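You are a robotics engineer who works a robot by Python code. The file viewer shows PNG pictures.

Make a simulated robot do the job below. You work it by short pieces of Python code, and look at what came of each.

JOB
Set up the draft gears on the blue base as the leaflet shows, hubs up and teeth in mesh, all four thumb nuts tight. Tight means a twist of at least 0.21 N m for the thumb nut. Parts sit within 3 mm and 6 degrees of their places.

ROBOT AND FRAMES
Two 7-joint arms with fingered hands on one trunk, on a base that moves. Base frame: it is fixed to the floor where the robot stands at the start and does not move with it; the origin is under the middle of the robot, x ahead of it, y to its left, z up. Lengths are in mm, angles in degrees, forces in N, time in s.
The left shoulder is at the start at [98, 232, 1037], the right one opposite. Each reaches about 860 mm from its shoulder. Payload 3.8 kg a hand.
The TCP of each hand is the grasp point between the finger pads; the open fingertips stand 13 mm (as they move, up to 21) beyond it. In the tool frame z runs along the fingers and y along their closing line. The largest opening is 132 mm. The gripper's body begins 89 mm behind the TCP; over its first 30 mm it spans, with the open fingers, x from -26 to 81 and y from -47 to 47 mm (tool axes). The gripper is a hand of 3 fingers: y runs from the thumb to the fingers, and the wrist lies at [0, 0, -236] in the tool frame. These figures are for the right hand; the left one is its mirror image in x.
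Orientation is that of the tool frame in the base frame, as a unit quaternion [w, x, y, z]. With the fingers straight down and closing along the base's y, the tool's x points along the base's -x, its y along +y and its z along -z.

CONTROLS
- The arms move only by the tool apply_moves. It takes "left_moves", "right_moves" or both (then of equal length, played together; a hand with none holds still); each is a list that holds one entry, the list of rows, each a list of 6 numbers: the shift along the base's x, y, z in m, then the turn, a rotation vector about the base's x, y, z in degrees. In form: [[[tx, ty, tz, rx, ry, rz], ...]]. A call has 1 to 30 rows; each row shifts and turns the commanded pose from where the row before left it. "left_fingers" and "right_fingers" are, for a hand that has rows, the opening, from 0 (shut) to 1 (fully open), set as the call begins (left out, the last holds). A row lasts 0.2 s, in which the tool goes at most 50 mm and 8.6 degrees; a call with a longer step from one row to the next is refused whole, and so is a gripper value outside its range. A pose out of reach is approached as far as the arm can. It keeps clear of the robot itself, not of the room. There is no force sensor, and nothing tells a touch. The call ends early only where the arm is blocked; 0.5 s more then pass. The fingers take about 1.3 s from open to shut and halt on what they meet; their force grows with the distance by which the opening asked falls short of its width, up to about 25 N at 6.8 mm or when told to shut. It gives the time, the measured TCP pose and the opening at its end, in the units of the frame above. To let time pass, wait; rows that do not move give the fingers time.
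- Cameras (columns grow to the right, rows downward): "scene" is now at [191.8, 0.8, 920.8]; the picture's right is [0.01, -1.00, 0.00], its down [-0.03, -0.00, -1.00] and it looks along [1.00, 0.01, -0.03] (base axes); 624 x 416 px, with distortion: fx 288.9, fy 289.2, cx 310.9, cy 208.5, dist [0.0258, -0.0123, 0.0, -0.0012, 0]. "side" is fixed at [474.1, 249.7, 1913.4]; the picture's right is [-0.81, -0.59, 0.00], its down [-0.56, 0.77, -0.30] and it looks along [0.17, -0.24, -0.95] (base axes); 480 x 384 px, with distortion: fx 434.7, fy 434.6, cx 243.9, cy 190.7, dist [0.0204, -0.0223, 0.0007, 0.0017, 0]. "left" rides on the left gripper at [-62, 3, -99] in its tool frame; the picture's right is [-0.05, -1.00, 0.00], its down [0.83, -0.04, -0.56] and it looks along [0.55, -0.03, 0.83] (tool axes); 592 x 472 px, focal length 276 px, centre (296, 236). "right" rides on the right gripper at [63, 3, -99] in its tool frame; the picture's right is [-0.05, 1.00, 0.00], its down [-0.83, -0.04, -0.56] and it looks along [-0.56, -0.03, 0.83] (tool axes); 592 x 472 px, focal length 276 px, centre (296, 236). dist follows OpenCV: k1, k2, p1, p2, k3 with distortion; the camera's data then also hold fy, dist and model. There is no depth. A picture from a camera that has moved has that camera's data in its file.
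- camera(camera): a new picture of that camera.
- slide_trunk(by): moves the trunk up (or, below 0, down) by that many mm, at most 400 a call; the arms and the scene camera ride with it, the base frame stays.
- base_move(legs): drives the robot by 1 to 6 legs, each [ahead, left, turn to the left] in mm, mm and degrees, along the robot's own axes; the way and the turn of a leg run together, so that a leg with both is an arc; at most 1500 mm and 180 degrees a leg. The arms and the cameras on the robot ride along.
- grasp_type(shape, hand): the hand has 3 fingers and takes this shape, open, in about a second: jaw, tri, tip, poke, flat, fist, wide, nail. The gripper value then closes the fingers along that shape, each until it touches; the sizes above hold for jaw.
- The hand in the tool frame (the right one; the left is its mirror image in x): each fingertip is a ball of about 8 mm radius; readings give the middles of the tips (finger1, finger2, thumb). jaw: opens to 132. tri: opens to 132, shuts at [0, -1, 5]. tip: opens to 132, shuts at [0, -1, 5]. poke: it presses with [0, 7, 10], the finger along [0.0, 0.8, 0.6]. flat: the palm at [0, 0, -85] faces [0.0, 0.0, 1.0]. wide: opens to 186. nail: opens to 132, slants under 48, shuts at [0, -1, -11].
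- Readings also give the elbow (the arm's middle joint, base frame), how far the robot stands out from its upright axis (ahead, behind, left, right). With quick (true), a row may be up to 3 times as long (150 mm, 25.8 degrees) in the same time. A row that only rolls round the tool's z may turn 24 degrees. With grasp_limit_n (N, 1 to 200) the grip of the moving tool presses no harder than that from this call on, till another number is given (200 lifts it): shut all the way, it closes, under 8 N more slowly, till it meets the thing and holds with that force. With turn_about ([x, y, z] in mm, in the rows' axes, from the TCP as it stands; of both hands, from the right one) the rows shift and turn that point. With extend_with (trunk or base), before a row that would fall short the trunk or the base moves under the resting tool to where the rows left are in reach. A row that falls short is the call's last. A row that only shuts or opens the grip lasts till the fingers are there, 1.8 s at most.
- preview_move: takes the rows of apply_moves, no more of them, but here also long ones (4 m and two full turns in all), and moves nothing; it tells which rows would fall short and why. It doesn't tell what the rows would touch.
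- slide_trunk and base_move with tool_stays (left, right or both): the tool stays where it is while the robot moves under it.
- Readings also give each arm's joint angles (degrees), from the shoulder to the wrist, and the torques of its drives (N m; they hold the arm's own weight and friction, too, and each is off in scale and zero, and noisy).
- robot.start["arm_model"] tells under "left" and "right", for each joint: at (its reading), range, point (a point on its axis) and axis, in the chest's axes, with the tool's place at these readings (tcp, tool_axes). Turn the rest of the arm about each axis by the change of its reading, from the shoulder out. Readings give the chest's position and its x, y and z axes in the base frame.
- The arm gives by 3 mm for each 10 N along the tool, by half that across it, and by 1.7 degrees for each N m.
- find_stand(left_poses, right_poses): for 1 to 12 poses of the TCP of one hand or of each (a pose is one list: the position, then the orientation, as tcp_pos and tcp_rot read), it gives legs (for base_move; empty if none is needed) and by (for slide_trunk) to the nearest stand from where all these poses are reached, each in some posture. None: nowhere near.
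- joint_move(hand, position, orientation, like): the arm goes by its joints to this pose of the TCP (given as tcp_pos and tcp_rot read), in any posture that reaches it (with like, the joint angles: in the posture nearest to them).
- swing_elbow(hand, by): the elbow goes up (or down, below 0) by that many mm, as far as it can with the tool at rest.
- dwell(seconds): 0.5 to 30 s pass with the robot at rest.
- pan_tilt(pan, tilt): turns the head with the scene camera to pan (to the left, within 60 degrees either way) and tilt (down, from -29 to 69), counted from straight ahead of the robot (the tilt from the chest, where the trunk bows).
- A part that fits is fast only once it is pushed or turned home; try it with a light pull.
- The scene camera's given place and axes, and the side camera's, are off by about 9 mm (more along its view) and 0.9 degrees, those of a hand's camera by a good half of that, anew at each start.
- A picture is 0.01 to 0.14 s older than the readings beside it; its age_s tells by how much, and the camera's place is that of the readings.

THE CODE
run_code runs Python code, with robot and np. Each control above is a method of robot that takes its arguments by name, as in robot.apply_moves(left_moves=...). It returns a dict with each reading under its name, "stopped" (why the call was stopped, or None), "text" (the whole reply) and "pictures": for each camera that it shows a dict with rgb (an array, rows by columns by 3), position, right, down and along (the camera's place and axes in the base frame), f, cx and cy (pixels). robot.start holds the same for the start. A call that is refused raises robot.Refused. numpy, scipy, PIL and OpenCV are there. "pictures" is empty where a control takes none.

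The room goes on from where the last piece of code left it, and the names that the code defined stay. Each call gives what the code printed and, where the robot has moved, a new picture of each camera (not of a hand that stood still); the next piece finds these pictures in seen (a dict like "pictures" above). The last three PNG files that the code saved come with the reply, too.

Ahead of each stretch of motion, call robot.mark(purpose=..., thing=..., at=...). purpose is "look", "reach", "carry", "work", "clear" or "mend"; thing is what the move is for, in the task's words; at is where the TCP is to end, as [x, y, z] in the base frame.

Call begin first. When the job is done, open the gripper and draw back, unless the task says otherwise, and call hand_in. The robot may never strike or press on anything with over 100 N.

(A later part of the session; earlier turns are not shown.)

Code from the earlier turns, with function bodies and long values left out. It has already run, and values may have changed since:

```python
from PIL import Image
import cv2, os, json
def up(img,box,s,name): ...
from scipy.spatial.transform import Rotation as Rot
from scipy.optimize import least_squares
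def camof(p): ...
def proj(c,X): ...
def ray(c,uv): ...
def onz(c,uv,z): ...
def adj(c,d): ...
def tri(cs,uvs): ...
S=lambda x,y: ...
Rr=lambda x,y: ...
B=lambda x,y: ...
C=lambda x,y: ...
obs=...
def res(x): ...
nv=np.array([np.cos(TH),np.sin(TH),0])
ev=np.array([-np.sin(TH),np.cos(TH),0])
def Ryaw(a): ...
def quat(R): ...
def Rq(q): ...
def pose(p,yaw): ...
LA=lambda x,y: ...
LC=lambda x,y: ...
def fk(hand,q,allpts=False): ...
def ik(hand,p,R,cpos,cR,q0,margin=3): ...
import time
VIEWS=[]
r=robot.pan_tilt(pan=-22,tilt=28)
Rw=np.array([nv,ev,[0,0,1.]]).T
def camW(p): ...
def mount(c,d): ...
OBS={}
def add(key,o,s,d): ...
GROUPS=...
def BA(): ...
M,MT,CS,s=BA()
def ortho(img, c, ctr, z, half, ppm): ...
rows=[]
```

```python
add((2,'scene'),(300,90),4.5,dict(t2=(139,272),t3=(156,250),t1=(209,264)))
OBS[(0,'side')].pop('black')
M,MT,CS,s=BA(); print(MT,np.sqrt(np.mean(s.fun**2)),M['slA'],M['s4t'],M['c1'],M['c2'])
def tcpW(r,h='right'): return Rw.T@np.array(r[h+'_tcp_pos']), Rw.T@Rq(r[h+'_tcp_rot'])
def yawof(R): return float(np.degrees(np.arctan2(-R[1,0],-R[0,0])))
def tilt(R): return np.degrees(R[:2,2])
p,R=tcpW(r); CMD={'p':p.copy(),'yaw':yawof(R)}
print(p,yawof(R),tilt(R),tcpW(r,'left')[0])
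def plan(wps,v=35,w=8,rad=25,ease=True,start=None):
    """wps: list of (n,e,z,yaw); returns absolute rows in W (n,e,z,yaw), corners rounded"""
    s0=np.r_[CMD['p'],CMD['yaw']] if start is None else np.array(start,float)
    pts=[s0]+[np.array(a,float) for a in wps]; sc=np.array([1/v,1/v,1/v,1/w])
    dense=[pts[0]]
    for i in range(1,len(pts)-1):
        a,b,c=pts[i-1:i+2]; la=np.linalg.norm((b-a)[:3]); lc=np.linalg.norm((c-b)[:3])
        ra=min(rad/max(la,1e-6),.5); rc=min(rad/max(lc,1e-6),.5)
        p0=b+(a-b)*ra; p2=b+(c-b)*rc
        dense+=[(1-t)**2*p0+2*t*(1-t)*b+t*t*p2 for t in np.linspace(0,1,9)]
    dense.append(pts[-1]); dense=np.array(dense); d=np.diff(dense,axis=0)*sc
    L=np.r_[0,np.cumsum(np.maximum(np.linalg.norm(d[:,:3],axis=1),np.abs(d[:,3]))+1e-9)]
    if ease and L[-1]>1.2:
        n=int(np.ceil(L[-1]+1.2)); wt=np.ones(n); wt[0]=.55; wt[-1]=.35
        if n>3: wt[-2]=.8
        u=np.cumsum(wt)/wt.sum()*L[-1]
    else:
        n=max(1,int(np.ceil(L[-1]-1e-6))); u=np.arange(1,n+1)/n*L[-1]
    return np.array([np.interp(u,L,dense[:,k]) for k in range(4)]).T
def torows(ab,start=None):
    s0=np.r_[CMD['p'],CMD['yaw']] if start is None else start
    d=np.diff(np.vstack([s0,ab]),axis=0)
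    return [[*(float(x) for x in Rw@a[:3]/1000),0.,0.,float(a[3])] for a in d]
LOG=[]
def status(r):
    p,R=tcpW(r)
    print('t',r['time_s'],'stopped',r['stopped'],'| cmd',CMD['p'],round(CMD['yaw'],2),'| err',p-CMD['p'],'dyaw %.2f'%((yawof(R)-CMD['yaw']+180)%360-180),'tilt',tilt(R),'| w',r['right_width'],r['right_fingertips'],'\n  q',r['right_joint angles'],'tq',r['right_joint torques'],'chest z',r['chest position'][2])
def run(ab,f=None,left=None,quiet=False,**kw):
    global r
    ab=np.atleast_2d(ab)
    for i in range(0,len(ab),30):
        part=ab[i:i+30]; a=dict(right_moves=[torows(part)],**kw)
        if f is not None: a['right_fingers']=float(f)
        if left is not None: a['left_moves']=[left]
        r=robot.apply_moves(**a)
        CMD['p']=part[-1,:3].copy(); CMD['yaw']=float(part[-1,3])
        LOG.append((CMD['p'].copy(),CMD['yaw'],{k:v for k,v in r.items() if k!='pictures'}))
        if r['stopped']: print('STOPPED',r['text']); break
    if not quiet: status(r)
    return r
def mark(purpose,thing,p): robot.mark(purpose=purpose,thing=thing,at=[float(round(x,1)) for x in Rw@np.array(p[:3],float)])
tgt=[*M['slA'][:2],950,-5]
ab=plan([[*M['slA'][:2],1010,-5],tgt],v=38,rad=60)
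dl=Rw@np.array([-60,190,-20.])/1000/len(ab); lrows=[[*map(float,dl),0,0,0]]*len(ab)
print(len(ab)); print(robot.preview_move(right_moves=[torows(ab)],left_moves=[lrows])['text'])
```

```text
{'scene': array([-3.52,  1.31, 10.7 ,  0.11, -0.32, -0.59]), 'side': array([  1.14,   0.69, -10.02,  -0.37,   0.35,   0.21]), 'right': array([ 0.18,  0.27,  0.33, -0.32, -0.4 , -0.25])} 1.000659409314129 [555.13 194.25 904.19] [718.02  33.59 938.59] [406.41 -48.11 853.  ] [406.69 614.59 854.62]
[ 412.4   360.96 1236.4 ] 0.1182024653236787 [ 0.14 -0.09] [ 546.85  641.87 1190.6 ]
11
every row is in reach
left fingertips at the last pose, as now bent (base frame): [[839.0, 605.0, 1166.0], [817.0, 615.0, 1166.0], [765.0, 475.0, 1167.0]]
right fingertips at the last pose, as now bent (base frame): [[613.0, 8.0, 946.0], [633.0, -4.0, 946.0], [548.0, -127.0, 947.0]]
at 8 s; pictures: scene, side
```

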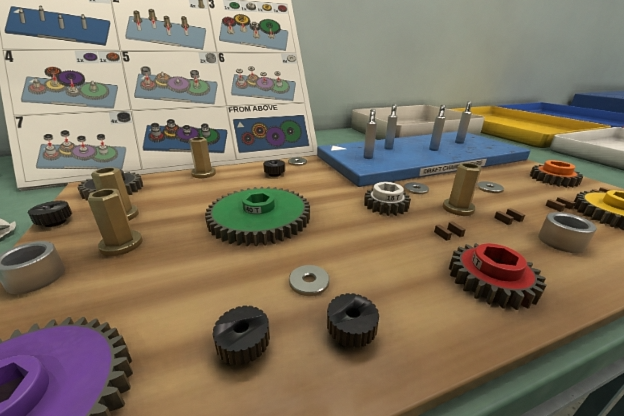

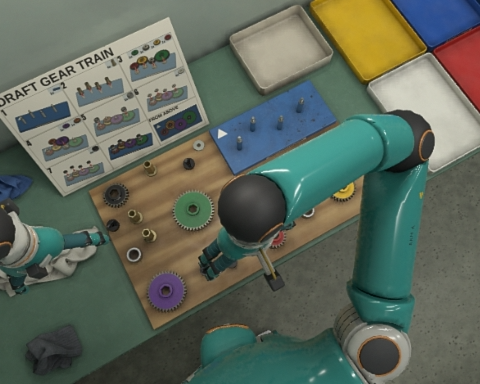

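```python
tgt=[*M['slA'][:2],940,-5]
ab=plan([[*M['slA'][:2],1010,-5],tgt],v=38,rad=60)
dl=Rw@np.array([-60,190,-20.])/1000/len(ab); lrows=[[*map(float,dl),0,0,0]]*len(ab)
mark('reach','brass sleeve',tgt)
run(ab,f=0.31,left=lrows)
def keep(name):
    VIEWS.append((name,dict(r['pictures']),{k:v for k,v in r.items() if k!='pictures'})); return len(VIEWS)-1
print(keep('hoverA'),list(r['pictures']),tcpW(r,'left')[0],Rw.T@np.array(r['left_elbow']))
up(r['pictures']['right']['rgb'],(0,0,592,472),2.5,'a.png')
```

```text
t 10.8 stopped None | cmd [555.13 194.25 940.  ] -5.0 | err [0.41 0.77 1.2 ] dyaw 0.03 tilt [-0.09 -0.13] | w 39.1 [[12.2, 27.7, 6.3], [-12.1, 27.9, 6.3], [-0.4, -29.4, 4.5]] 
  q [88.9, 86.8, -68.9, 119.1, 97.2, -84.1, -31.5] tq [10.36, 6.56, 6.82, 0.17, 0.13, 0.1, -0.12] chest z 1147.7
3 [] [ 487.6   831.32 1170.4 ] [ 281.55 1012.87 1280.8 ]
Traceback (most recent call last):
  File "code14", line 10, in <module>
    up(r['pictures']['right']['rgb'],(0,0,592,472),2.5,'a.png')
       ~~~~~~~~~~~~~^^^^^^^^^
KeyError: 'right'
at 11 s; pictures: scene, right, left, side
```

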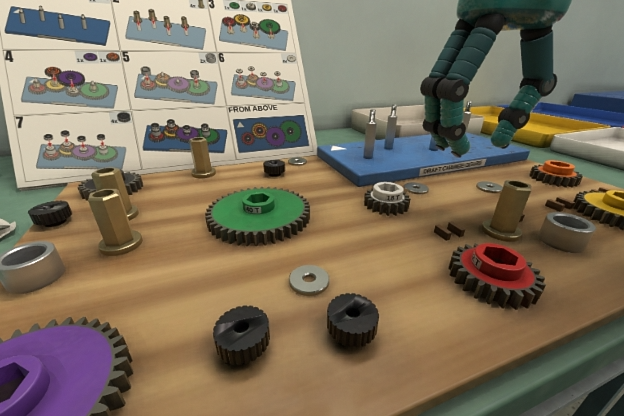

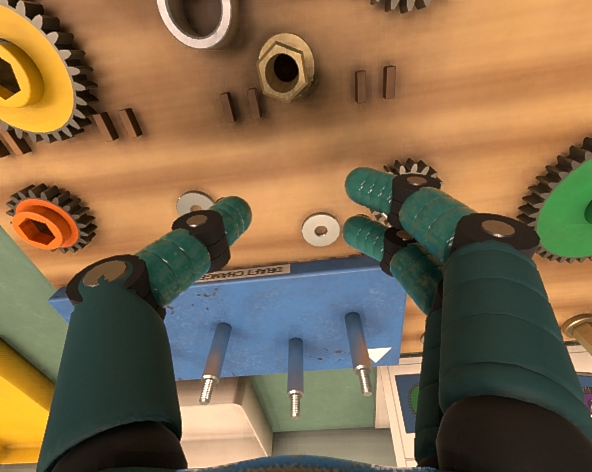

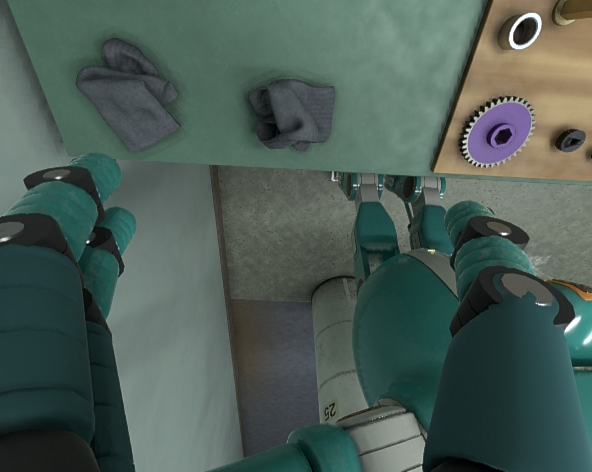

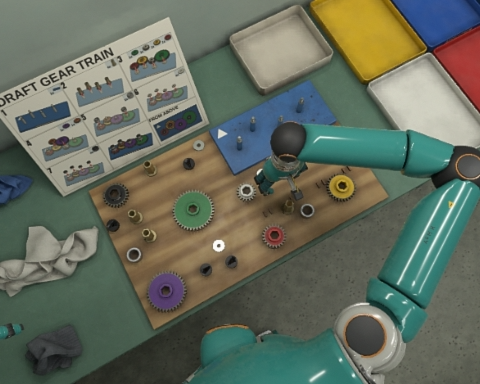

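```python
print(ab)
VIEWS.pop()
def snap(name,cams=('right','scene')):
    d={}
    for c in cams:
        o=robot.camera(camera=c); d[c]=o['pictures'][c]
    VIEWS.append((name,d,{k:v for k,v in r.items() if k!='pictures'},CMD['p'].copy(),CMD['yaw'])); return len(VIEWS)-1
i=snap('hoverA',('right','scene','side')); print(i)
print(VIEWS[i][1]['right']['position'],seen['right']['position'])
up(VIEWS[i][1]['right']['rgb'],(0,0,592,472),2.5,'a.png')
a=VIEWS[2][1]['scene']['rgb'].astype(float); b=VIEWS[i][1]['scene']['rgb'].astype(float)
dd=np.clip(np.abs(a-b)*3,0,255).astype('u1'); up(dd,(0,0,624,416),2,'b.png')
up(VIEWS[i][1]['scene']['rgb'],(380,0,624,260),5,'c.png')
```

```text
[[ 421.26  350.61 1222.34   -0.2 ]
 [ 437.38  331.79 1196.78   -0.78]
 [ 453.49  312.96 1171.22   -1.36]
 [ 469.61  294.14 1145.65   -1.93]
 [ 485.73  275.31 1120.09   -2.51]
 [ 501.84  256.49 1094.53   -3.09]
 [ 517.96  237.67 1068.96   -3.67]
 [ 533.91  219.04 1043.16   -4.24]
 [ 547.44  203.23 1014.35   -4.72]
 [ 554.85  194.58  980.93   -4.99]
 [ 555.13  194.25  952.46   -5.  ]
 [ 555.13  194.25  940.     -5.  ]]
3
[ 533.5  -27.1 1041. ] [ 533.5  -27.1 1041. ]
at 11 s; pictures: a.png, b.png, c.png
```

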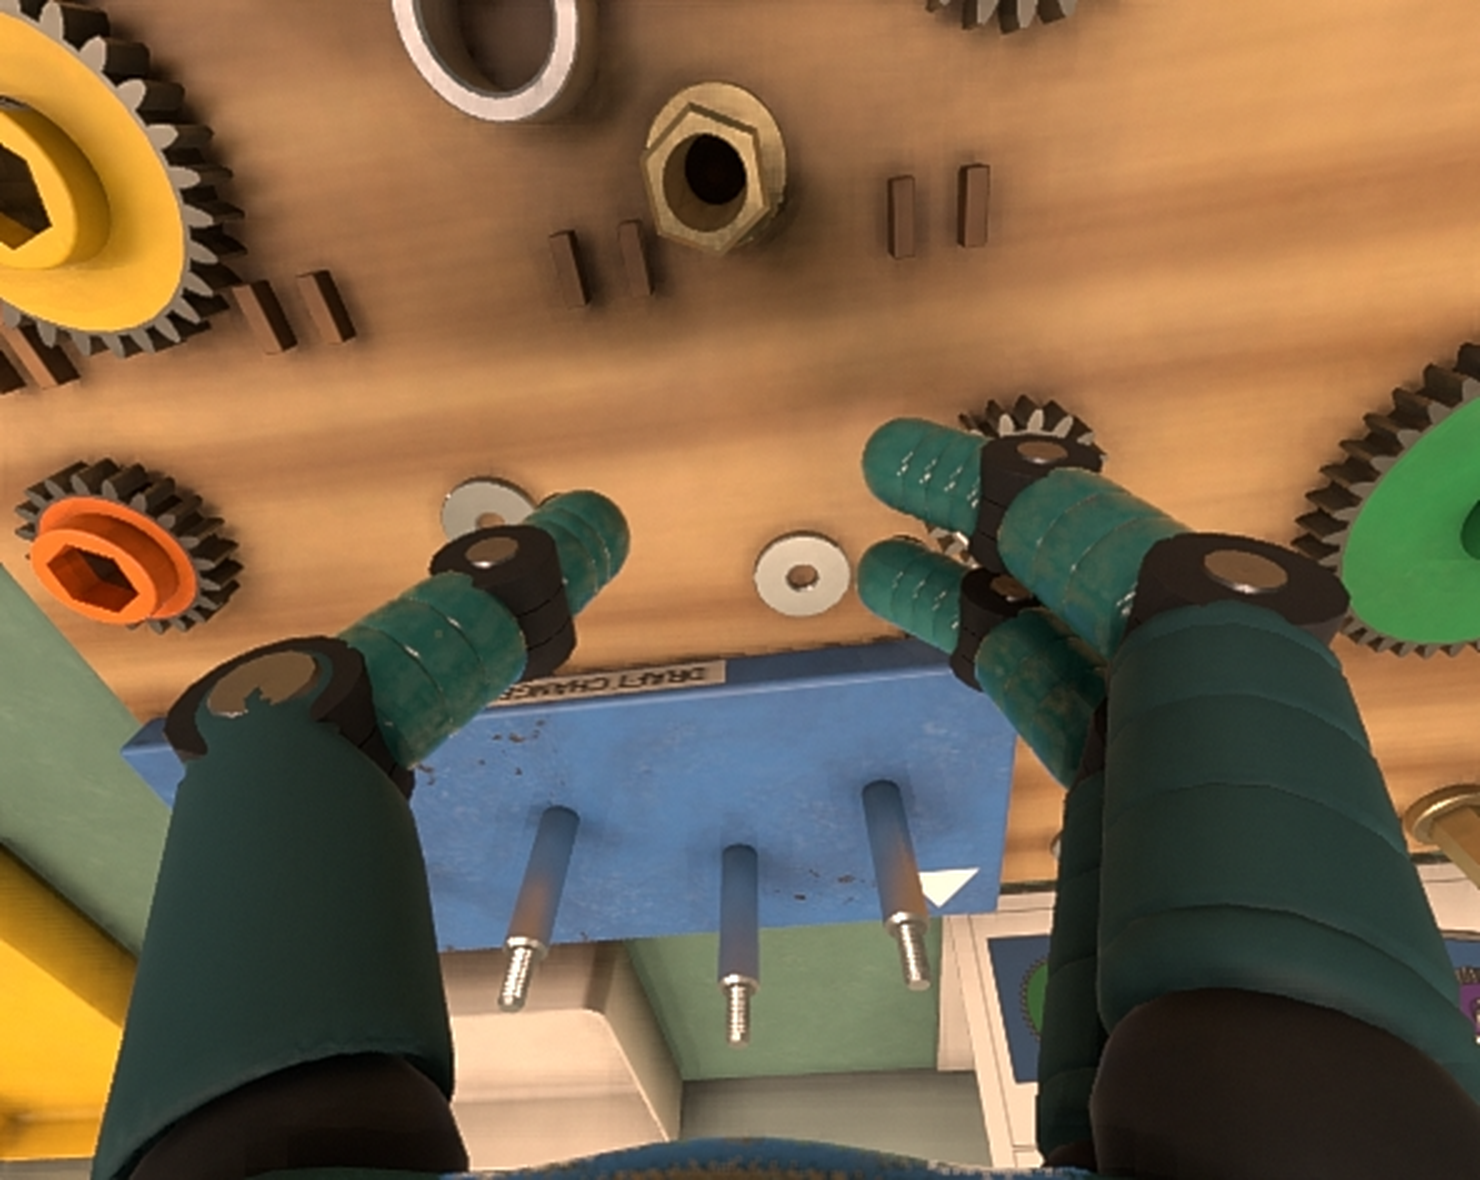

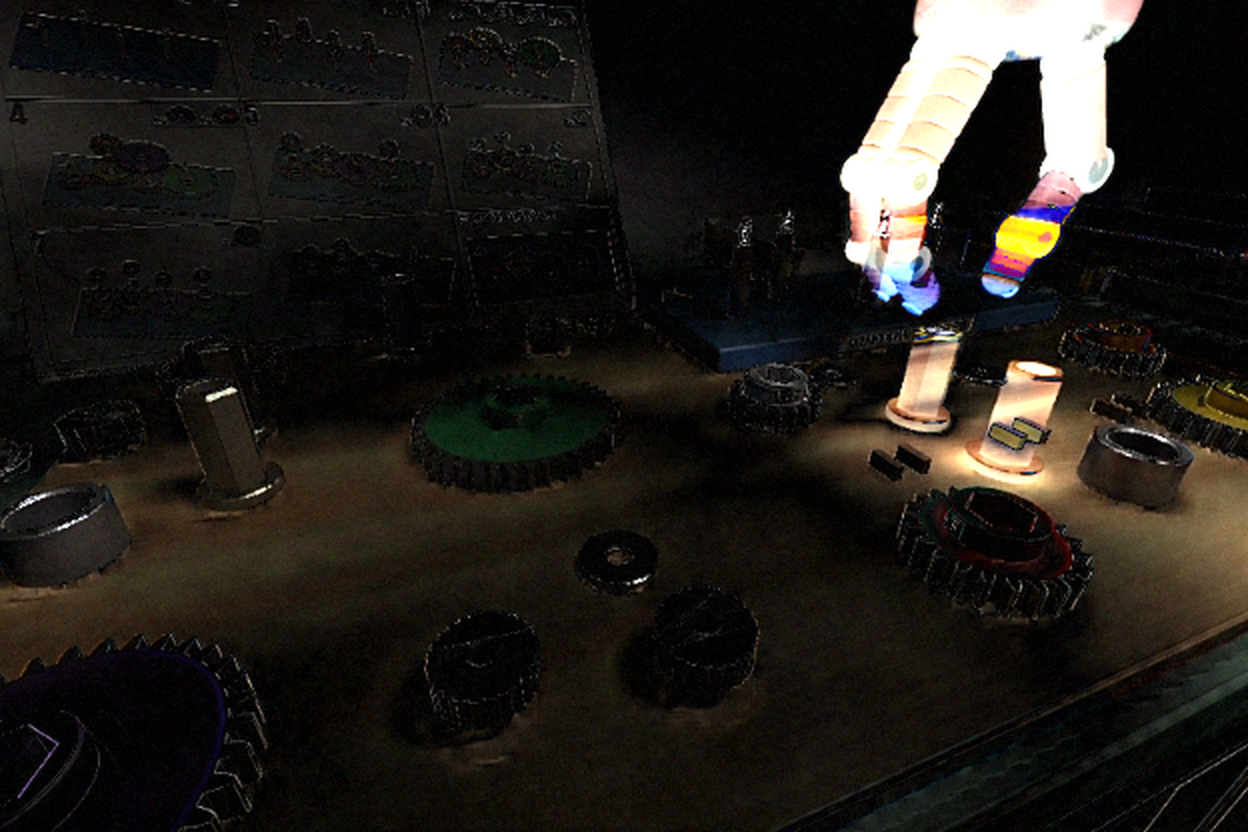

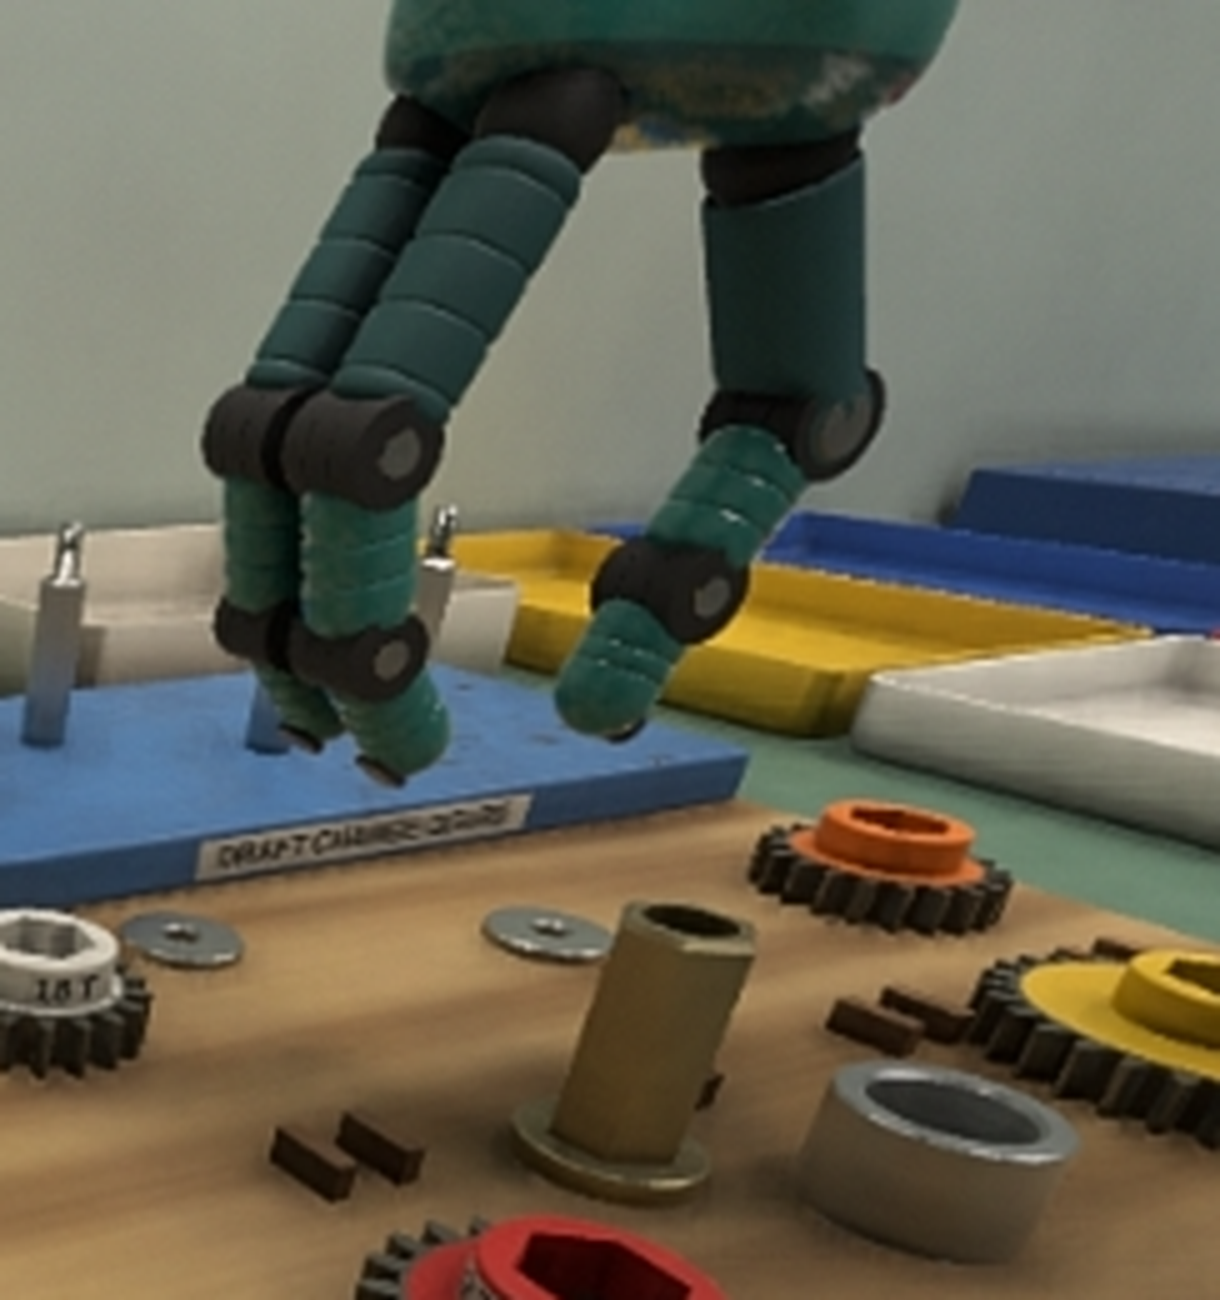

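```python
from scipy.ndimage import map_coordinates, gaussian_filter
from PIL import ImageDraw
def samp(im,uv):
    return np.stack([map_coordinates(im[...,k],[uv[...,1]-.5,uv[...,0]-.5],order=1,mode='nearest') for k in range(im.shape[2])],-1)
def fingermask(img,dil=2):
    f=img.astype(float); R_,G,B_=f[...,0],f[...,1],f[...,2]
    m=((G>R_*1.25+3)&(B_>G*0.72)&(B_<G*1.12)).astype('u1')
    m=cv2.morphologyEx(m,cv2.MORPH_OPEN,np.ones((3,3),'u1'))
    return cv2.dilate(m,np.ones((2*dil+1,2*dil+1),'u1'))>0
def efit(img,model,x0,rngs=(4,2.5,1.5,1.5),mask=None,prior=None,thr=6,fs=0.3):
    """model(x)->(pts Nx2, tangents Nx2). edge search along normals"""
    im=gaussian_filter(img.astype(float),(0.5,0.5,0)); x=np.array(x0,float); x00=x.copy()
    for rg in rngs:
        p,t=model(x); nrm=np.c_[-t[:,1],t[:,0]]; nrm/=np.linalg.norm(nrm,axis=1)[:,None]+1e-12
        s=np.arange(-rg-.5,rg+.51,.25); tt=np.c_[nrm[:,1],-nrm[:,0]]
        g=0
        for o in (-.7,0,.7):
            q=p[:,None]+s[None,:,None]*nrm[:,None]+o*tt[:,None]
            g=g+samp(im,q+.5*nrm[:,None])-samp(im,q-.5*nrm[:,None])
        g=np.linalg.norm(g/3,axis=-1); j=np.argmax(g*np.exp(-.5*(s/(rg*1.2))**2),1); I=np.arange(len(p))
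        for _ in range(3):
            jl=np.clip(j-1,0,len(s)-1); jr=np.clip(j+1,0,len(s)-1)
            j=np.where(g[I,jl]>g[I,j],jl,np.where(g[I,jr]>g[I,j],jr,j))
        ok=(j>0)&(j<len(s)-1)&(g[I,j]>thr); jj=np.clip(j,1,len(s)-2)
        a,b,c=g[I,jj-1],g[I,jj],g[I,jj+1]; off=s[jj]+.25*np.clip(.5*(a-c)/np.minimum(a-2*b+c,-1e-9),-1,1)
        e=p+off[:,None]*nrm
        ok&=(p[:,0]>2)&(p[:,1]>2)&(p[:,0]<img.shape[1]-2)&(p[:,1]<img.shape[0]-2)
        if mask is not None: ok&=~mask[np.clip(p[:,1].astype(int),0,img.shape[0]-1),np.clip(p[:,0].astype(int),0,img.shape[1]-1)]
        def f(y):
            rr=((model(y)[0]-e)*nrm).sum(1)[ok]
            return np.r_[rr,(y-x00)*(1e-3 if prior is None else 0.3/np.array(prior))]
        so=least_squares(f,x,loss='cauchy',f_scale=fs); x=so.x
    rr=so.fun[:ok.sum()]
    return x,dict(e=e[ok],p=model(x)[0],n=int(ok.sum()),N=len(ok),med=float(np.median(np.abs(rr))) if len(rr) else 9,inl=int((np.abs(rr)<.6).sum()))
def curve(c,X,T): p=proj(c,X); return p,proj(c,X+.05*T)-p
def circ3(ctr,rad,a0=0,a1=360,n=72):
    a=np.radians(a0+(np.arange(n)+.5)/n*(a1-a0)); u=np.c_[np.cos(a),np.sin(a),0*a]
    return np.array(ctr,float)+rad*u,np.c_[-u[:,1],u[:,0],0*a]
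def hex3(ctr,af,ang,n=8,sides=range(6)):
    # ang: direction of a flat's normal
    X=[];T=[]
    for k in sides:
        a=np.radians(ang+60*k); u=np.array([np.cos(a),np.sin(a),0]); t=np.array([-u[1],u[0],0])
        for s in np.linspace(-.75,.75,n): X.append(np.array(ctr,float)+u*af/2+t*s*af/2/np.sqrt(3)); T.append(t)
    return np.array(X),np.array(T)
def cyl3(c,xy,rad,z0,z1,n=14):
    d=c['t'][:2]-np.array(xy[:2]); D=np.linalg.norm(d); b=np.arctan2(d[1],d[0]); h=np.arccos(min(rad/D,1)); X=[]
    for sg in (-1,1):
        for z in np.linspace(z0,z1,n): X.append([xy[0]+rad*np.cos(b+sg*h),xy[1]+rad*np.sin(b+sg*h),z])
    return np.array(X),np.tile([0,0,1.],(2*n,1))
def ball3(c,ctr,rad,a0,a1,n=24):
    d=np.array(ctr)-c['t']; D=np.linalg.norm(d); d=d/D; u=c['R'][:,0]-d*(d@c['R'][:,0]); u/=np.linalg.norm(u); v=np.cross(d,u)
    a=np.radians(np.linspace(a0,a1,n)); rr=rad*np.sqrt(1-(rad/D)**2)
    return np.array(ctr)-d*rad*rad/D+rr*(np.cos(a)[:,None]*u+np.sin(a)[:,None]*v),-np.sin(a)[:,None]*u+np.cos(a)[:,None]*v
def cat(*l): return np.vstack([a[0] for a in l]),np.vstack([a[1] for a in l])
def show(img,box,s,name,pts=(),pts2=(),gamma=1):
    if gamma!=1: img=(255*(img/255.)**gamma).astype('u1')
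    box=[int(round(b)) for b in box]
    im=Image.fromarray(img).crop(box); im=im.resize((int(im.width*s),int(im.height*s)),Image.BICUBIC); d=ImageDraw.Draw(im)
    for P_,col in ((pts,(0,255,255)),(pts2,(255,0,255))):
        for A in P_:
            for u,v in np.atleast_2d(A):
                x,y=(u-box[0])*s,(v-box[1])*s; d.rectangle([x-1,y-1,x+1,y+1],fill=col)
    if name: im.save(name)
    return im
# nominal camera in the tool frame, averaged from the given data
Rs=[];ts=[]
for v in VIEWS:
    c=camW(v[1]['right']); p,R=tcpW(v[2]); Rs.append(R.T@c['R']); ts.append(R.T@(c['t']-p))
print(np.array(ts)); 
CT0=dict(c); CT0['R']=Rot.from_matrix(np.array(Rs)).mean().as_matrix(); CT0['t']=np.mean(ts,0); print(CT0['R'].T.round(4).tolist())
TIPS=[]
def fittips(vi,arcs):
    img=VIEWS[vi][1]['right']['rgb']; out=[]
    for tip,arc in zip(VIEWS[vi][2]['right_fingertips'],arcs):
        if arc is None: continue
        c=mount(CT0,MT['right']); tip=np.array(tip)
        x,inf=efit(img,lambda x:curve(c,*ball3(c,tip+c['R'][:,:2]@x[:2],x[2],*arc)),[0,0,8],rngs=(8,4,2,1.5),prior=[9,9,.1])
        uv=proj(c,tip+c['R'][:,:2]@x[:2])[0]; print(tip,x,uv,inf['n'],inf['med']); out.append(inf); TIPS.append((tip,uv))
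    return out
o=fittips(3,[(110,280),(110,280),(-110,50)])
show(VIEWS[3][1]['right']['rgb'],(190,150,420,280),6,'a.png',[a['p'] for a in o])
o=fittips(2,[(150,310),(170,270),(-130,20)])
show(VIEWS[2][1]['right']['rgb'],(90,150,520,270),3.4,'b.png',[a['p'] for a in o])
```

```text
[[  62.71    3.57  -98.79]
 [  61.81    4.17  -98.77]
 [  59.96    4.03 -100.25]
 [  62.28    2.86  -99.72]]
[[-0.0521, 0.9986, 0.0005], [-0.8303, -0.043, -0.5556], [-0.5548, -0.0294, 0.8315]]
[12.2 27.7  6.3] [ 0.35 -1.53  7.42] [362.99 185.28] 24 0.12128073652415641
[-12.1  27.9   6.3] [ 0.92 -2.75  8.03] [360.26 231.47] 24 0.13312244645331825
[ -0.4 -29.4   4.5] [ 0.99 -3.2   8.57] [232.39 215.59] 24 0.09586934851736045
[12.2 74.7  5. ] [-2.51 -1.88  7.08] [473.95 180.44] 24 0.2508176906538384
[-12.3  73.9   5. ] [-0.46 -3.08  8.01] [460.   228.72] 24 0.14812360700340998
[  0.7 -75.7   3.4] [ 3.75 -3.41  8.01] [133.91 218.51] 24 0.15320976655762
at 11 s; pictures: a.png, b.png
```

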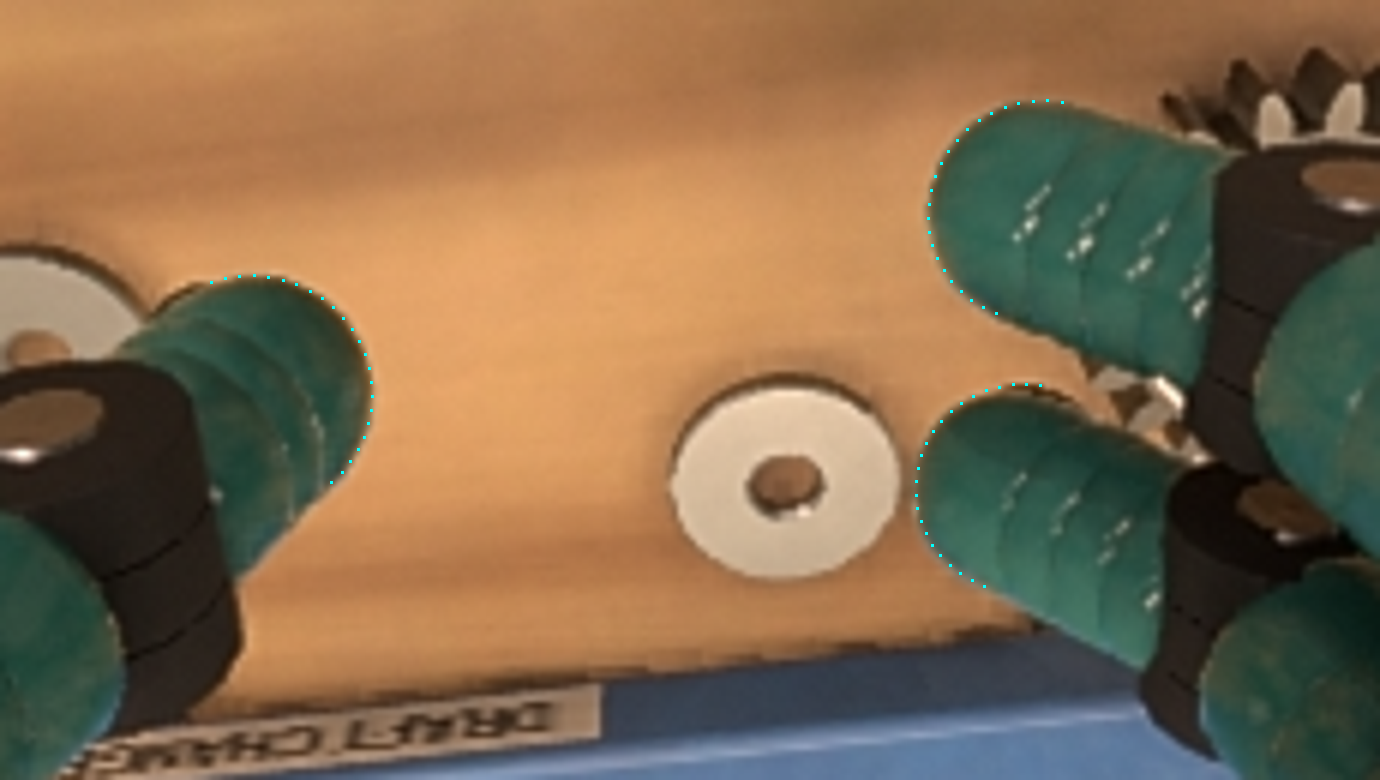

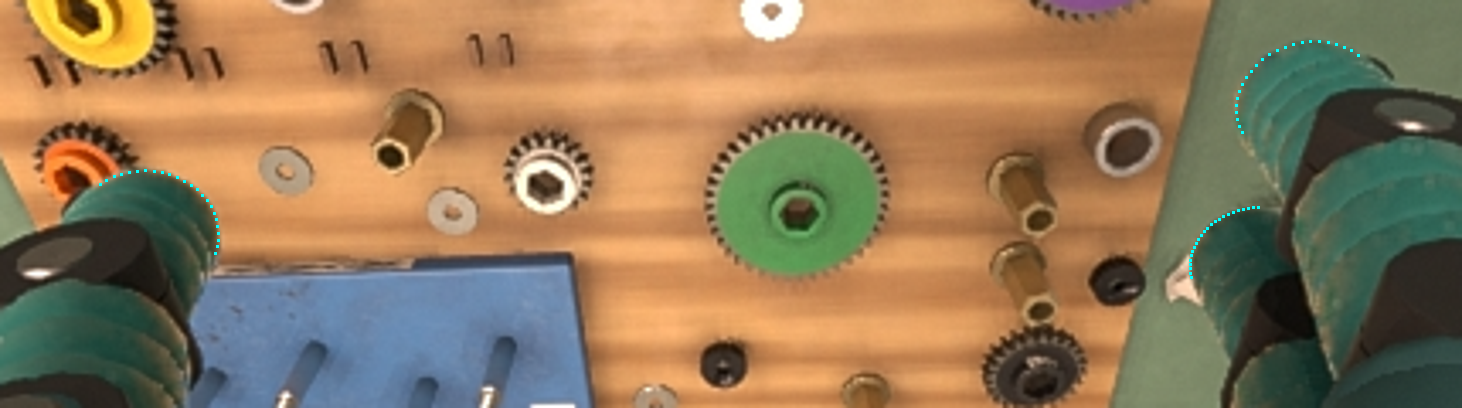

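```python
vi=3; img=VIEWS[vi][1]['right']['rgb']; fm=fingermask(img)
add((3,'right'),(0,0),2.5,dict(wB=(802,577),wA=(490,520),orange=(91,580),t1=(909,874),t2=(980,868),t3=(941,907),b1=(121,750),s1t=(917,977),s2t=(738,1036),s3t=(511,1000),s1b=(881,796),s2b=(739,860),s3b=(560,821)))
M,MT,CS,s=BA(); print(MT['right'],s.x[18:18+6*len(OBS)].reshape(-1,6))
c=CS[(3,'right')]; ov=[]
def fitcirc(img,c,ctr,rad,a0=0,a1=360,mask=None,pr=None,rngs=(4,2.5,1.5,1.5),n=72):
    x,inf=efit(img,lambda x:curve(c,*circ3([x[0],x[1],ctr[2]],x[2],a0,a1,n)),[ctr[0],ctr[1],rad],mask=mask,prior=None if pr is None else [99,99,pr],rngs=rngs); return x,inf
def fithex(img,c,ctr,af,ang,mask=None,pr=None,rngs=(4,2.5,1.5,1.5),sides=range(6)):
    x,inf=efit(img,lambda x:curve(c,*hex3([x[0],x[1],ctr[2]],x[2],x[3],sides=sides)),[ctr[0],ctr[1],af,ang],mask=mask,prior=None if pr is None else [99,99,pr,999],rngs=rngs); return x,inf
def rep(n,x,inf): print(n,x,'n',inf['inl'],'/',inf['n'],'med %.2f'%inf['med']); ov.append(inf['p'])
rep('wB',*fitcirc(img,c,M['wB'],13.5,mask=fm)); rep('wB hole',*fitcirc(img,c,M['wB'],4,mask=fm,rngs=(2,1.5,1)))
rep('spA',*fitcirc(img,c,M['spA'],17,mask=fm,rngs=(6,3,2,1.5)))
rep('yel',*fitcirc(img,c,M['yellow']-[0,0,10],31,mask=fm,rngs=(6,3,2,1.5)))
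X=onz(c,[(707/2.5,183/2.5)],M['slB'][2])[0]; print(X)
rep('slA bore',*fitcirc(img,c,X,6.7,rngs=(3,2,1.5)))
rep('slA hex',*fithex(img,c,X,17,20,rngs=(3,2,1.5)))
Xf=X.copy(); Xf[2]=M['wB'][2]+1
rep('slA flange',*fitcirc(img,c,Xf,14,60,270,rngs=(5,3,2,1.5)))
for k in '123':
    b=M['s'+k+'b']; rep('s'+k,*efit(img,lambda x:curve(c,*cyl3(c,x[:2],x[2],b[2]+4,b[2]+44)),[b[0],b[1],6],prior=[1,1,9],rngs=(3,2,1.5)))
show(img,(140,0,380,120),6,'a.png',ov); show(img,(180,200,420,430),5,'b.png',ov)
```

```text
[-0.06  1.02  1.52 -0.25 -0.35 -0.19] [[ 0.06  0.   -0.02 -0.01  0.01  0.01]
 [ 0.17 -0.8  -0.78  0.    0.05  0.01]
 [ 0.23  0.45 -0.49 -0.03  0.03 -0.02]
 [-0.01  0.42 -0.01 -0.02 -0.04 -0.03]
 [-0.26 -0.4   2.64  0.03 -0.04  0.01]
 [-0.17  0.19  1.93  0.01 -0.03  0.01]]
wB [614.9  203.87  14.63] n 72 / 72 med 0.13
wB hole [614.93 203.85   4.9 ] n 59 / 72 med 0.15
spA [472.83 157.82  16.54] n 37 / 37 med 0.05
yel [485.05  47.03  30.88] n 35 / 36 med 0.13
[503.71 194.9  904.19]
slA bore [503.89 194.56   7.18] n 72 / 72 med 0.06
slA hex [503.83 194.6   17.89  33.88] n 47 / 48 med 0.07
slA flange [503.78 194.53  15.63] n 64 / 71 med 0.11
s1 [701.26 223.3    6.89] n 27 / 28 med 0.11
s2 [731.05 167.74   6.83] n 28 / 28 med 0.20
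s3 [700.01 104.49   6.93] n 28 / 28 med 0.08
at 11 s; pictures: a.png, b.png
```

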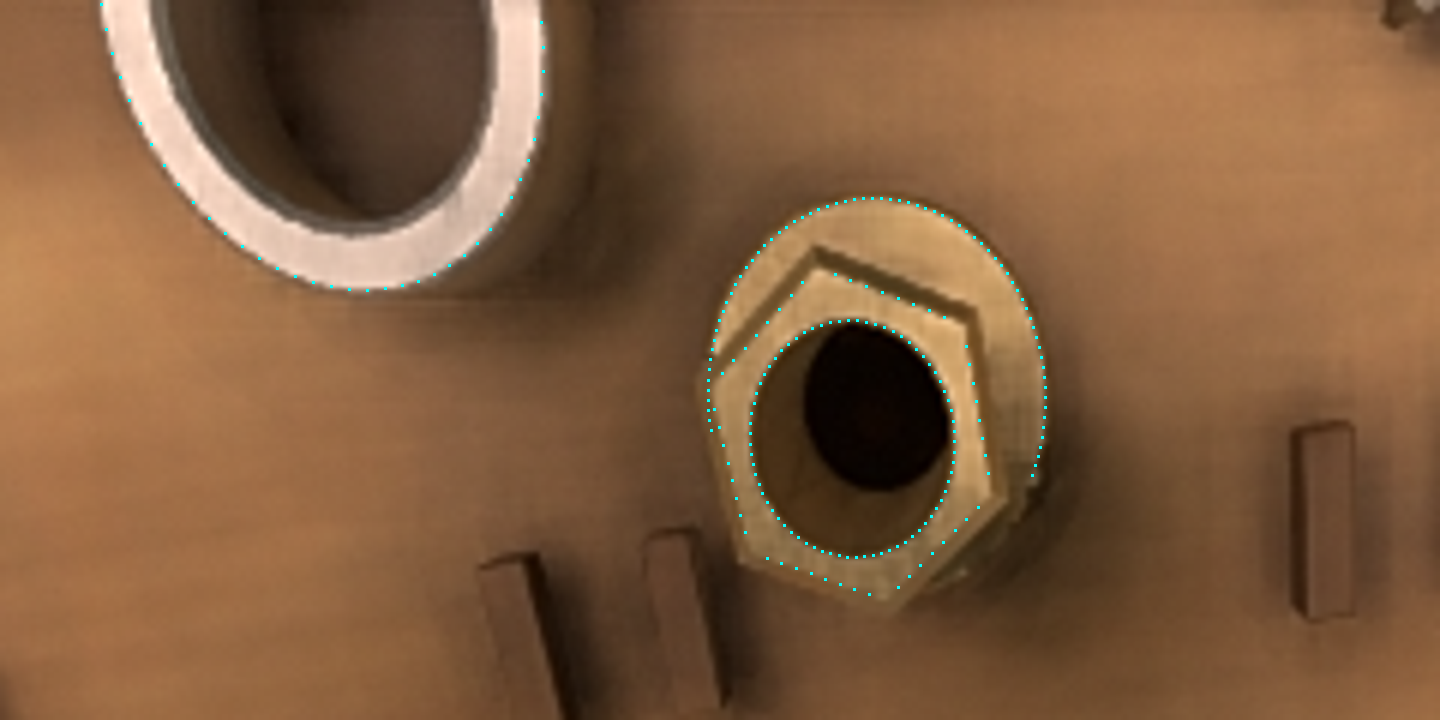

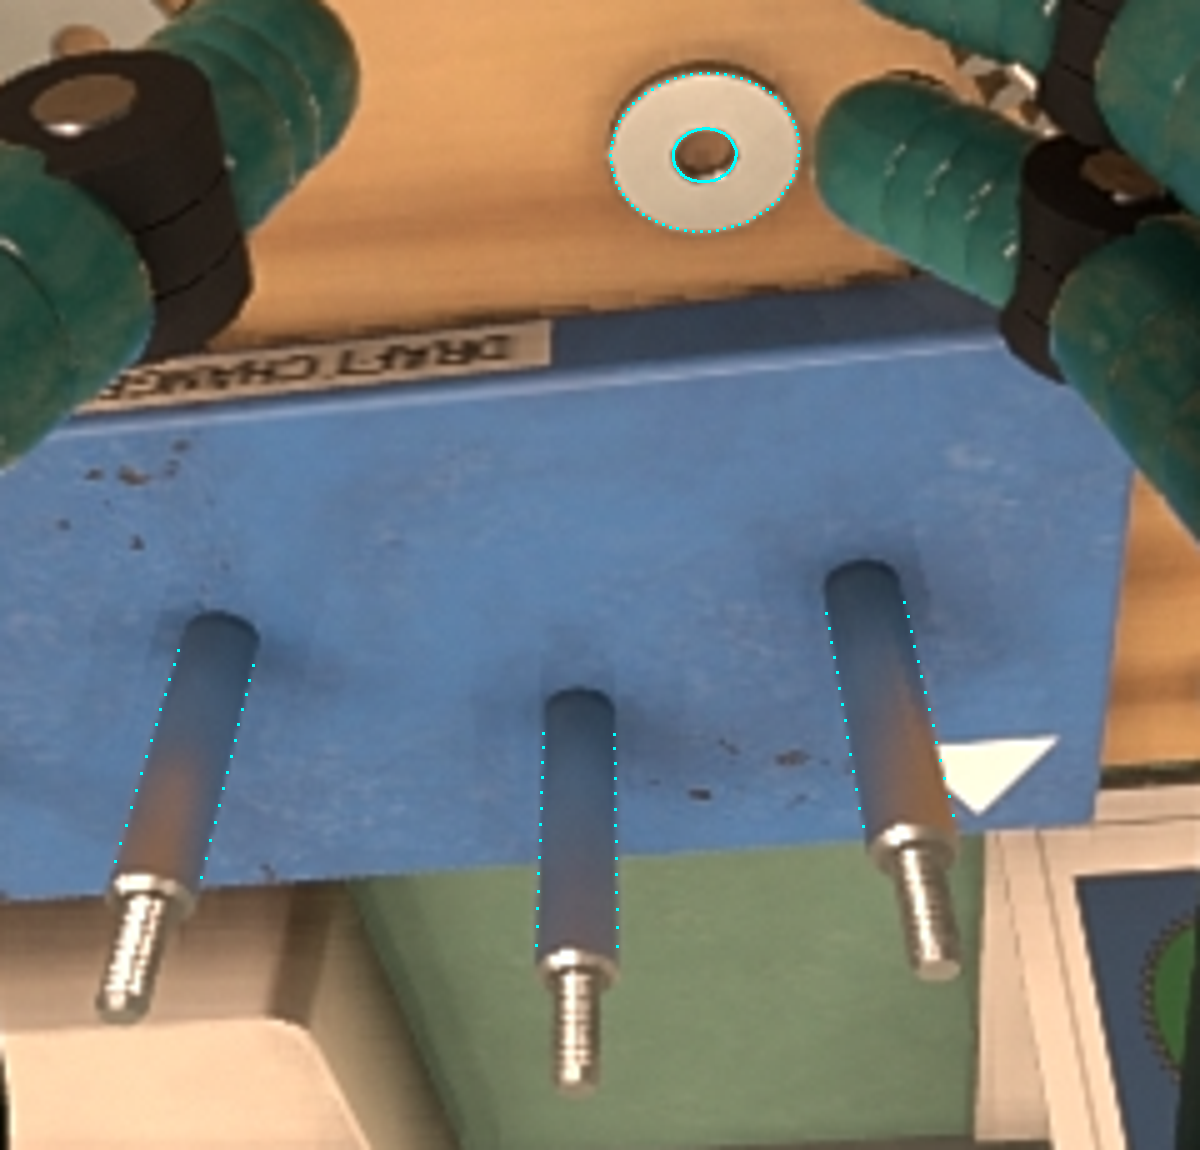

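```python
CT0['t']=np.array([62.5,3.4,-99.0])
OBS[(3,'right')].update(wB=proj(c,[614.9,203.87,M['wB'][2]])[0],spA=proj(c,[472.83,157.82,M['spA'][2]])[0],slA2=proj(c,[503.86,194.58,904.19])[0])
add((3,'scene'),(380,0),5,dict(slA2=(690,920),orange=(900,820),spA=(957,1107),wB=(181,934),wA=(548,929),b1=(746,758),s2t=(70,526),s4t=(447,510),s2b=(46,737)))
GROUPS[3].append('slA2')
LINES={}  # key -> list of (name of stud, two pixel points on its axis)
for k,xy in zip('123',[(701.26,223.3),(731.05,167.74),(700.01,104.49)]):
    b=M['s'+k+'b']; x,inf=efit(img,lambda x:cat(curve(c,*cyl3(c,x[:2],x[4],b[2]+3,b[2]+22)),curve(c,*cyl3(c,x[2:4],x[4],b[2]+26,b[2]+45))),[*xy,*xy,6.9],prior=[1,1,1,1,9],rngs=(2,1.5))
    LINES.setdefault((3,'right'),[]).append((k,proj(c,[[*x[:2],b[2]+12],[*x[2:4],b[2]+36]])))
def BA(verbose=True):
    keys=list(OBS); cs0={k:camW(VIEWS[k[0]][1][k[1]]) for k in keys}; cn=['scene','side','right']
    names=sorted({n for k in keys for n in OBS[k] if sum(n in OBS[j] for j in keys)>1}); ix={n:i for i,n in enumerate(names)}
    X0=np.array([tri([cs0[k] for k in keys if n in OBS[k]],[OBS[k][n] for k in keys if n in OBS[k]]) for n in names])
    nk=len(keys); sg=np.concatenate([[3,3,3,.3,.3,.3] if (k[0]==0 or k[1]!='right') else [.5,.5,.5,.05,.05,.05] for k in keys])
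    TP=np.array([t for t,_ in TIPS]); TU=np.array([u for _,u in TIPS])
    def cams(x): return {k:mount(mount(cs0[k],x[6*cn.index(k[1]):][:6]),x[18+6*i:][:6]) for i,k in enumerate(keys)}
    def res(x):
        cs=cams(x); X=x[18+6*nk:].reshape(-1,3); r=[]
        for k in keys:
            ns=[n for n in OBS[k] if n in ix]
            if ns:
                sig=np.array([.8 if n[0] in 'bc' or (n[0]=='s' and n[1] in '1234') else .35 for n in ns])[:,None]
                r.append(((proj(cs[k],X[[ix[n] for n in ns]])-np.array([OBS[k][n] for n in ns]))/sig).ravel())
            for sk,uv in LINES.get(k,[]):
                b=X[ix['s'+sk+'b']]; a=proj(cs[k],[b,b+[0,0,48]]); d=a[1]-a[0]; nn=np.array([-d[1],d[0]])/np.linalg.norm(d)
                r.append((uv-a[0])@nn/0.15)
        r.append(x[:18]/np.array([5,5,7,.5,.5,.5]*2+[3,3,3,.3,.3,.3]))
        r.append(x[18:18+6*nk]/sg)
        r.append(((proj(mount(CT0,x[12:18]),TP)-TU)/2.0).ravel())
        for g in GROUPS:
            z=np.array([X[ix[n],2] for n in g if n in ix and n not in('b1','b2','b3')]); r.append((z-z.mean())/0.15)
        for i in '1234': r.append((X[ix['s'+i+'t'],:2]-X[ix['s'+i+'b'],:2])/0.05)
        return np.concatenate(r)
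    s=least_squares(res,np.r_[np.zeros(18+6*nk),X0.ravel()],loss='soft_l1',max_nfev=25,x_scale='jac')
    M=dict(zip(names,s.x[18+6*nk:].reshape(-1,3))); MT=dict(zip(cn,s.x[:18].reshape(3,6)))
    if verbose:
        print('mount',MT['right'],'rms',np.sqrt(np.mean(s.fun**2)))
        for k,d in zip(keys,s.x[18:18+6*nk].reshape(-1,6)): print(k,d)
        print('tips',(proj(mount(CT0,MT['right']),TP)-TU).ravel())
    return M,MT,cams(s.x),s
t=time.time(); M,MT,CS,s=BA(); print(time.time()-t)
for n in M: print(n,M[n],end='; ')
CT=mount(CT0,MT['right']); print(CT['t'])
```

```text
mount [-1.21  0.63 -0.88 -0.08 -0.12  0.1 ] rms 1.3278499153658387
(0, 'side') [ 2.19  1.85 -7.4  -0.11  0.12  0.28]
(0, 'right') [-0.34 -1.11 -2.84 -0.   -0.03  0.03]
(0, 'scene') [-1.61  0.47  2.42 -0.02 -0.12 -0.24]
(2, 'right') [-1.    1.87 -2.43 -0.15 -0.09 -0.02]
(2, 'scene') [-2.18 -0.2   5.71  0.03 -0.2  -0.17]
(3, 'right') [-1.    0.11  0.22 -0.01 -0.05  0.03]
(3, 'scene') [-3.77 -0.21  2.42  0.   -0.22 -0.01]
tips [ 0.73  6.24 -0.37  7.76  0.83 10.02  5.86  6.71  1.18  8.04 -4.69 11.07]
6.058918476104736
b1 [643.44 -42.44 871.25]; b2 [646.56 267.51 871.37]; b3 [785.37 -44.57 869.61]; c1 [403.19 -47.72 856.89]; c2 [405.6  616.76 856.9 ]; c3 [792.58 617.23 856.89]; green [615.14 403.98 877.05]; nA [728.81 356.81 871.09]; nB [453.03 381.87 871.14]; nC [466.53 445.52 871.09]; nD [677.35 597.91 871.13]; orange [573.15   2.37 877.08]; purple [468.8  551.41 877.08]; red [456.58 258.24 877.1 ]; s1b [701.07 222.34 875.82]; s1t [701.07 222.33 939.21]; s2b [729.19 165.44 875.86]; s2t [729.19 165.42 939.22]; s3b [700.34 102.11 875.79]; s3t [700.35 102.12 939.17]; s4b [714.35  28.94 875.84]; s4t [714.35  28.94 939.2 ]; slA [553.34 193.22 905.74]; slA2 [500.91 194.34 905.91]; slB [764.27 451.13 905.8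 ]; slC [668.19 538.78 905.83]; slD [608.99 529.53 905.85]; spA [469.12 156.83 877.57]; spB [582.67 581.65 877.57]; t1 [748.38 232.43 875.86]; t2 [748.36 260.12 875.84]; t3 [772.88 244.75 875.89]; wA [581.63 112.17 858.77]; wB [612.99 202.98 858.91]; wC [766.57 309.8  858.81]; wD [504.38 390.28 858.84]; white [590.07 262.59 877.11]; yellow [482.75  44.99 877.07]; [  62.53    2.19 -100.08]
at 11 s; pictures: none, as the robot has not moved
```

```python
def gn(res,x,it=8,k=2.0,eps=1e-4):
    x=x.copy()
    for i in range(it):
        r0=res(x); J=np.empty((len(r0),len(x)))
        for j in range(len(x)):
            y=x.copy(); y[j]+=eps; J[:,j]=(res(y)-r0)/eps
        w=np.ones(len(r0)) if i<2 else np.sqrt(1/np.sqrt(1+(r0/k)**2))
        A=J*w[:,None]; dx=np.linalg.lstsq(A,-r0*w,rcond=None)[0]; x+=dx
        if i>3 and np.abs(dx).max()<.01: break
    class S_: pass
    s=S_(); s.x=x; s.fun=res(x); s.cov=np.linalg.pinv(A.T@A); return s
import inspect
_ls=least_squares
def BA2(**k):
    global least_squares
    least_squares=lambda res,x0,**kw: gn(res,x0)
    try: return BA(**k)
    finally: least_squares=_ls
M,MT,CS,s=BA2()
for n in M: print(n,M[n],end='; ')
CT=mount(CT0,MT['right']); print(CT['t'],np.sqrt(np.diag(s.cov))[12:18])
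```

```text
mount [-0.75  4.32 -3.26 -0.18 -0.3  -0.27] rms 0.6597763512550735
(0, 'side') [ 0.45 -0.09 -1.26 -0.11  0.1   0.04]
(0, 'right') [ 1.7  -1.23 -0.92 -0.17  0.09  0.03]
(0, 'scene') [-1.24 -1.4   0.22 -0.07 -0.05  0.  ]
(2, 'right') [-0.28  0.19 -0.03 -0.   -0.05 -0.04]
(2, 'scene') [ 0.46 -0.47 -0.19  0.05 -0.14 -0.05]
(3, 'right') [ 0.24 -0.21  0.09  0.    0.03  0.03]
(3, 'scene') [-0.13  0.3   1.58  0.07  0.08 -0.13]
tips [-0.42 -1.59 -1.53 -0.11  2.05  1.24  2.67 -0.56 -1.6   0.69 -1.27  1.57]
b1 [644.02 -37.88 879.08]; b2 [644.   268.74 879.28]; b3 [780.49 -38.46 879.71]; c1 [405.51 -45.36 862.66]; c2 [405.01 611.97 862.67]; c3 [786.52 613.22 862.67]; green [611.78 402.8  884.94]; nA [724.05 356.75 879.57]; nB [452.45 380.95 879.58]; nC [465.07 442.91 879.51]; nD [670.76 592.18 879.55]; orange [574.35   6.42 884.96]; purple [467.09 547.07 884.96]; red [457.01 259.16 884.92]; s1b [698.12 223.62 882.31]; s1t [698.12 223.62 945.87]; s2b [727.35 168.65 882.34]; s2t [727.35 168.65 945.84]; s3b [697.   105.82 882.3 ]; s3t [697.   105.82 945.86]; s4b [714.78  35.36 882.29]; s4t [714.78  35.36 945.88]; slA [553.01 195.06 912.3 ]; slA2 [502.41 194.77 912.34]; slB [758.91 449.96 912.34]; slC [663.45 535.24 912.32]; slD [605.02 525.78 912.36]; spA [471.48 158.13 884.55]; spB [578.9  576.44 884.53]; t1 [746.49 233.24 882.26]; t2 [746.15 260.95 882.24]; t3 [770.32 245.77 882.33]; wA [581.35 114.93 866.5 ]; wB [612.21 203.99 866.56]; wC [762.18 310.66 866.55]; wD [503.24 388.97 866.58]; white [588.39 263.66 885.  ]; yellow [483.48  48.12 884.99]; [  60.76    2.56 -104.11] [0.47 0.45 0.81 0.11 0.1  0.14]
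at 11 s; pictures: none, as the robot has not moved
```

```python
c=CS[(3,'scene')]; p,R=tcpW(r); print(proj(c,[p+R@np.array(t) for t in r['right_fingertips']]), np.array([[405,735],[603,688]])/5+[380,0])
def camR(vi): return mount(camW(VIEWS[vi][1]['right']),MT['right'])
def toolof(c):  # tool pose from a calibrated hand camera
    R=c['R']@CT['R'].T; return c['t']-R@CT['t'],R
print('tool from camera',toolof(camR(3))[0]-CMD['p'])
c=camR(3); X=onz(c,OBS[(3,'right')]['slA2'],M['slA2'][2])[0]
x,inf=fithex(img,c,X,17.5,34,rngs=(2,1.5)); print(x)
def ydir(yaw): a=np.radians(yaw); return np.array([-np.sin(a),np.cos(a),0])
def xdir(yaw): a=np.radians(yaw); return -np.array([np.cos(a),np.sin(a),0])
yaw=x[3]-30; off=toolof(c)[0]-CMD['p']
g=np.array([x[0],x[1],908.5])-1.0*ydir(yaw)-off*[1,1,0]
mark('reach','brass sleeve',g)
run(plan([[g[0]+4,g[1],934,yaw],[*g,yaw]],v=22,rad=15))
i=snap('atA'); print(i,'tool from camera',toolof(camR(i))[0]-CMD['p'])
up(VIEWS[i][1]['right']['rgb'],(180,110,420,300),6,'a.png')
```

```text
[[459.54 148.59]
 [441.89 141.98]
 [498.57 139.09]] [[461.  147. ]
 [500.6 137.6]]
tool from camera [0.61 0.17 1.94]
[502.45 194.41  17.77  34.01]
t 12.3 stopped None | cmd [501.9  193.24 908.5 ] 4.01 | err [ 1.42 -0.78  0.9 ] dyaw -0.02 tilt [ 0.25 -0.05] | w 39.1 [[12.2, 27.7, 6.3], [-12.1, 27.9, 6.3], [-0.4, -29.4, 4.5]] 
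  q [83.0, 92.1, -69.5, 130.7, 92.7, -78.4, -34.9] tq [8.5, 7.0, 6.62, 0.36, 0.22, 0.03, -0.09] chest z 1147.7
4 tool from camera [1.61 0.61 0.12]
at 12 s; pictures: scene, right, side, a.png
```

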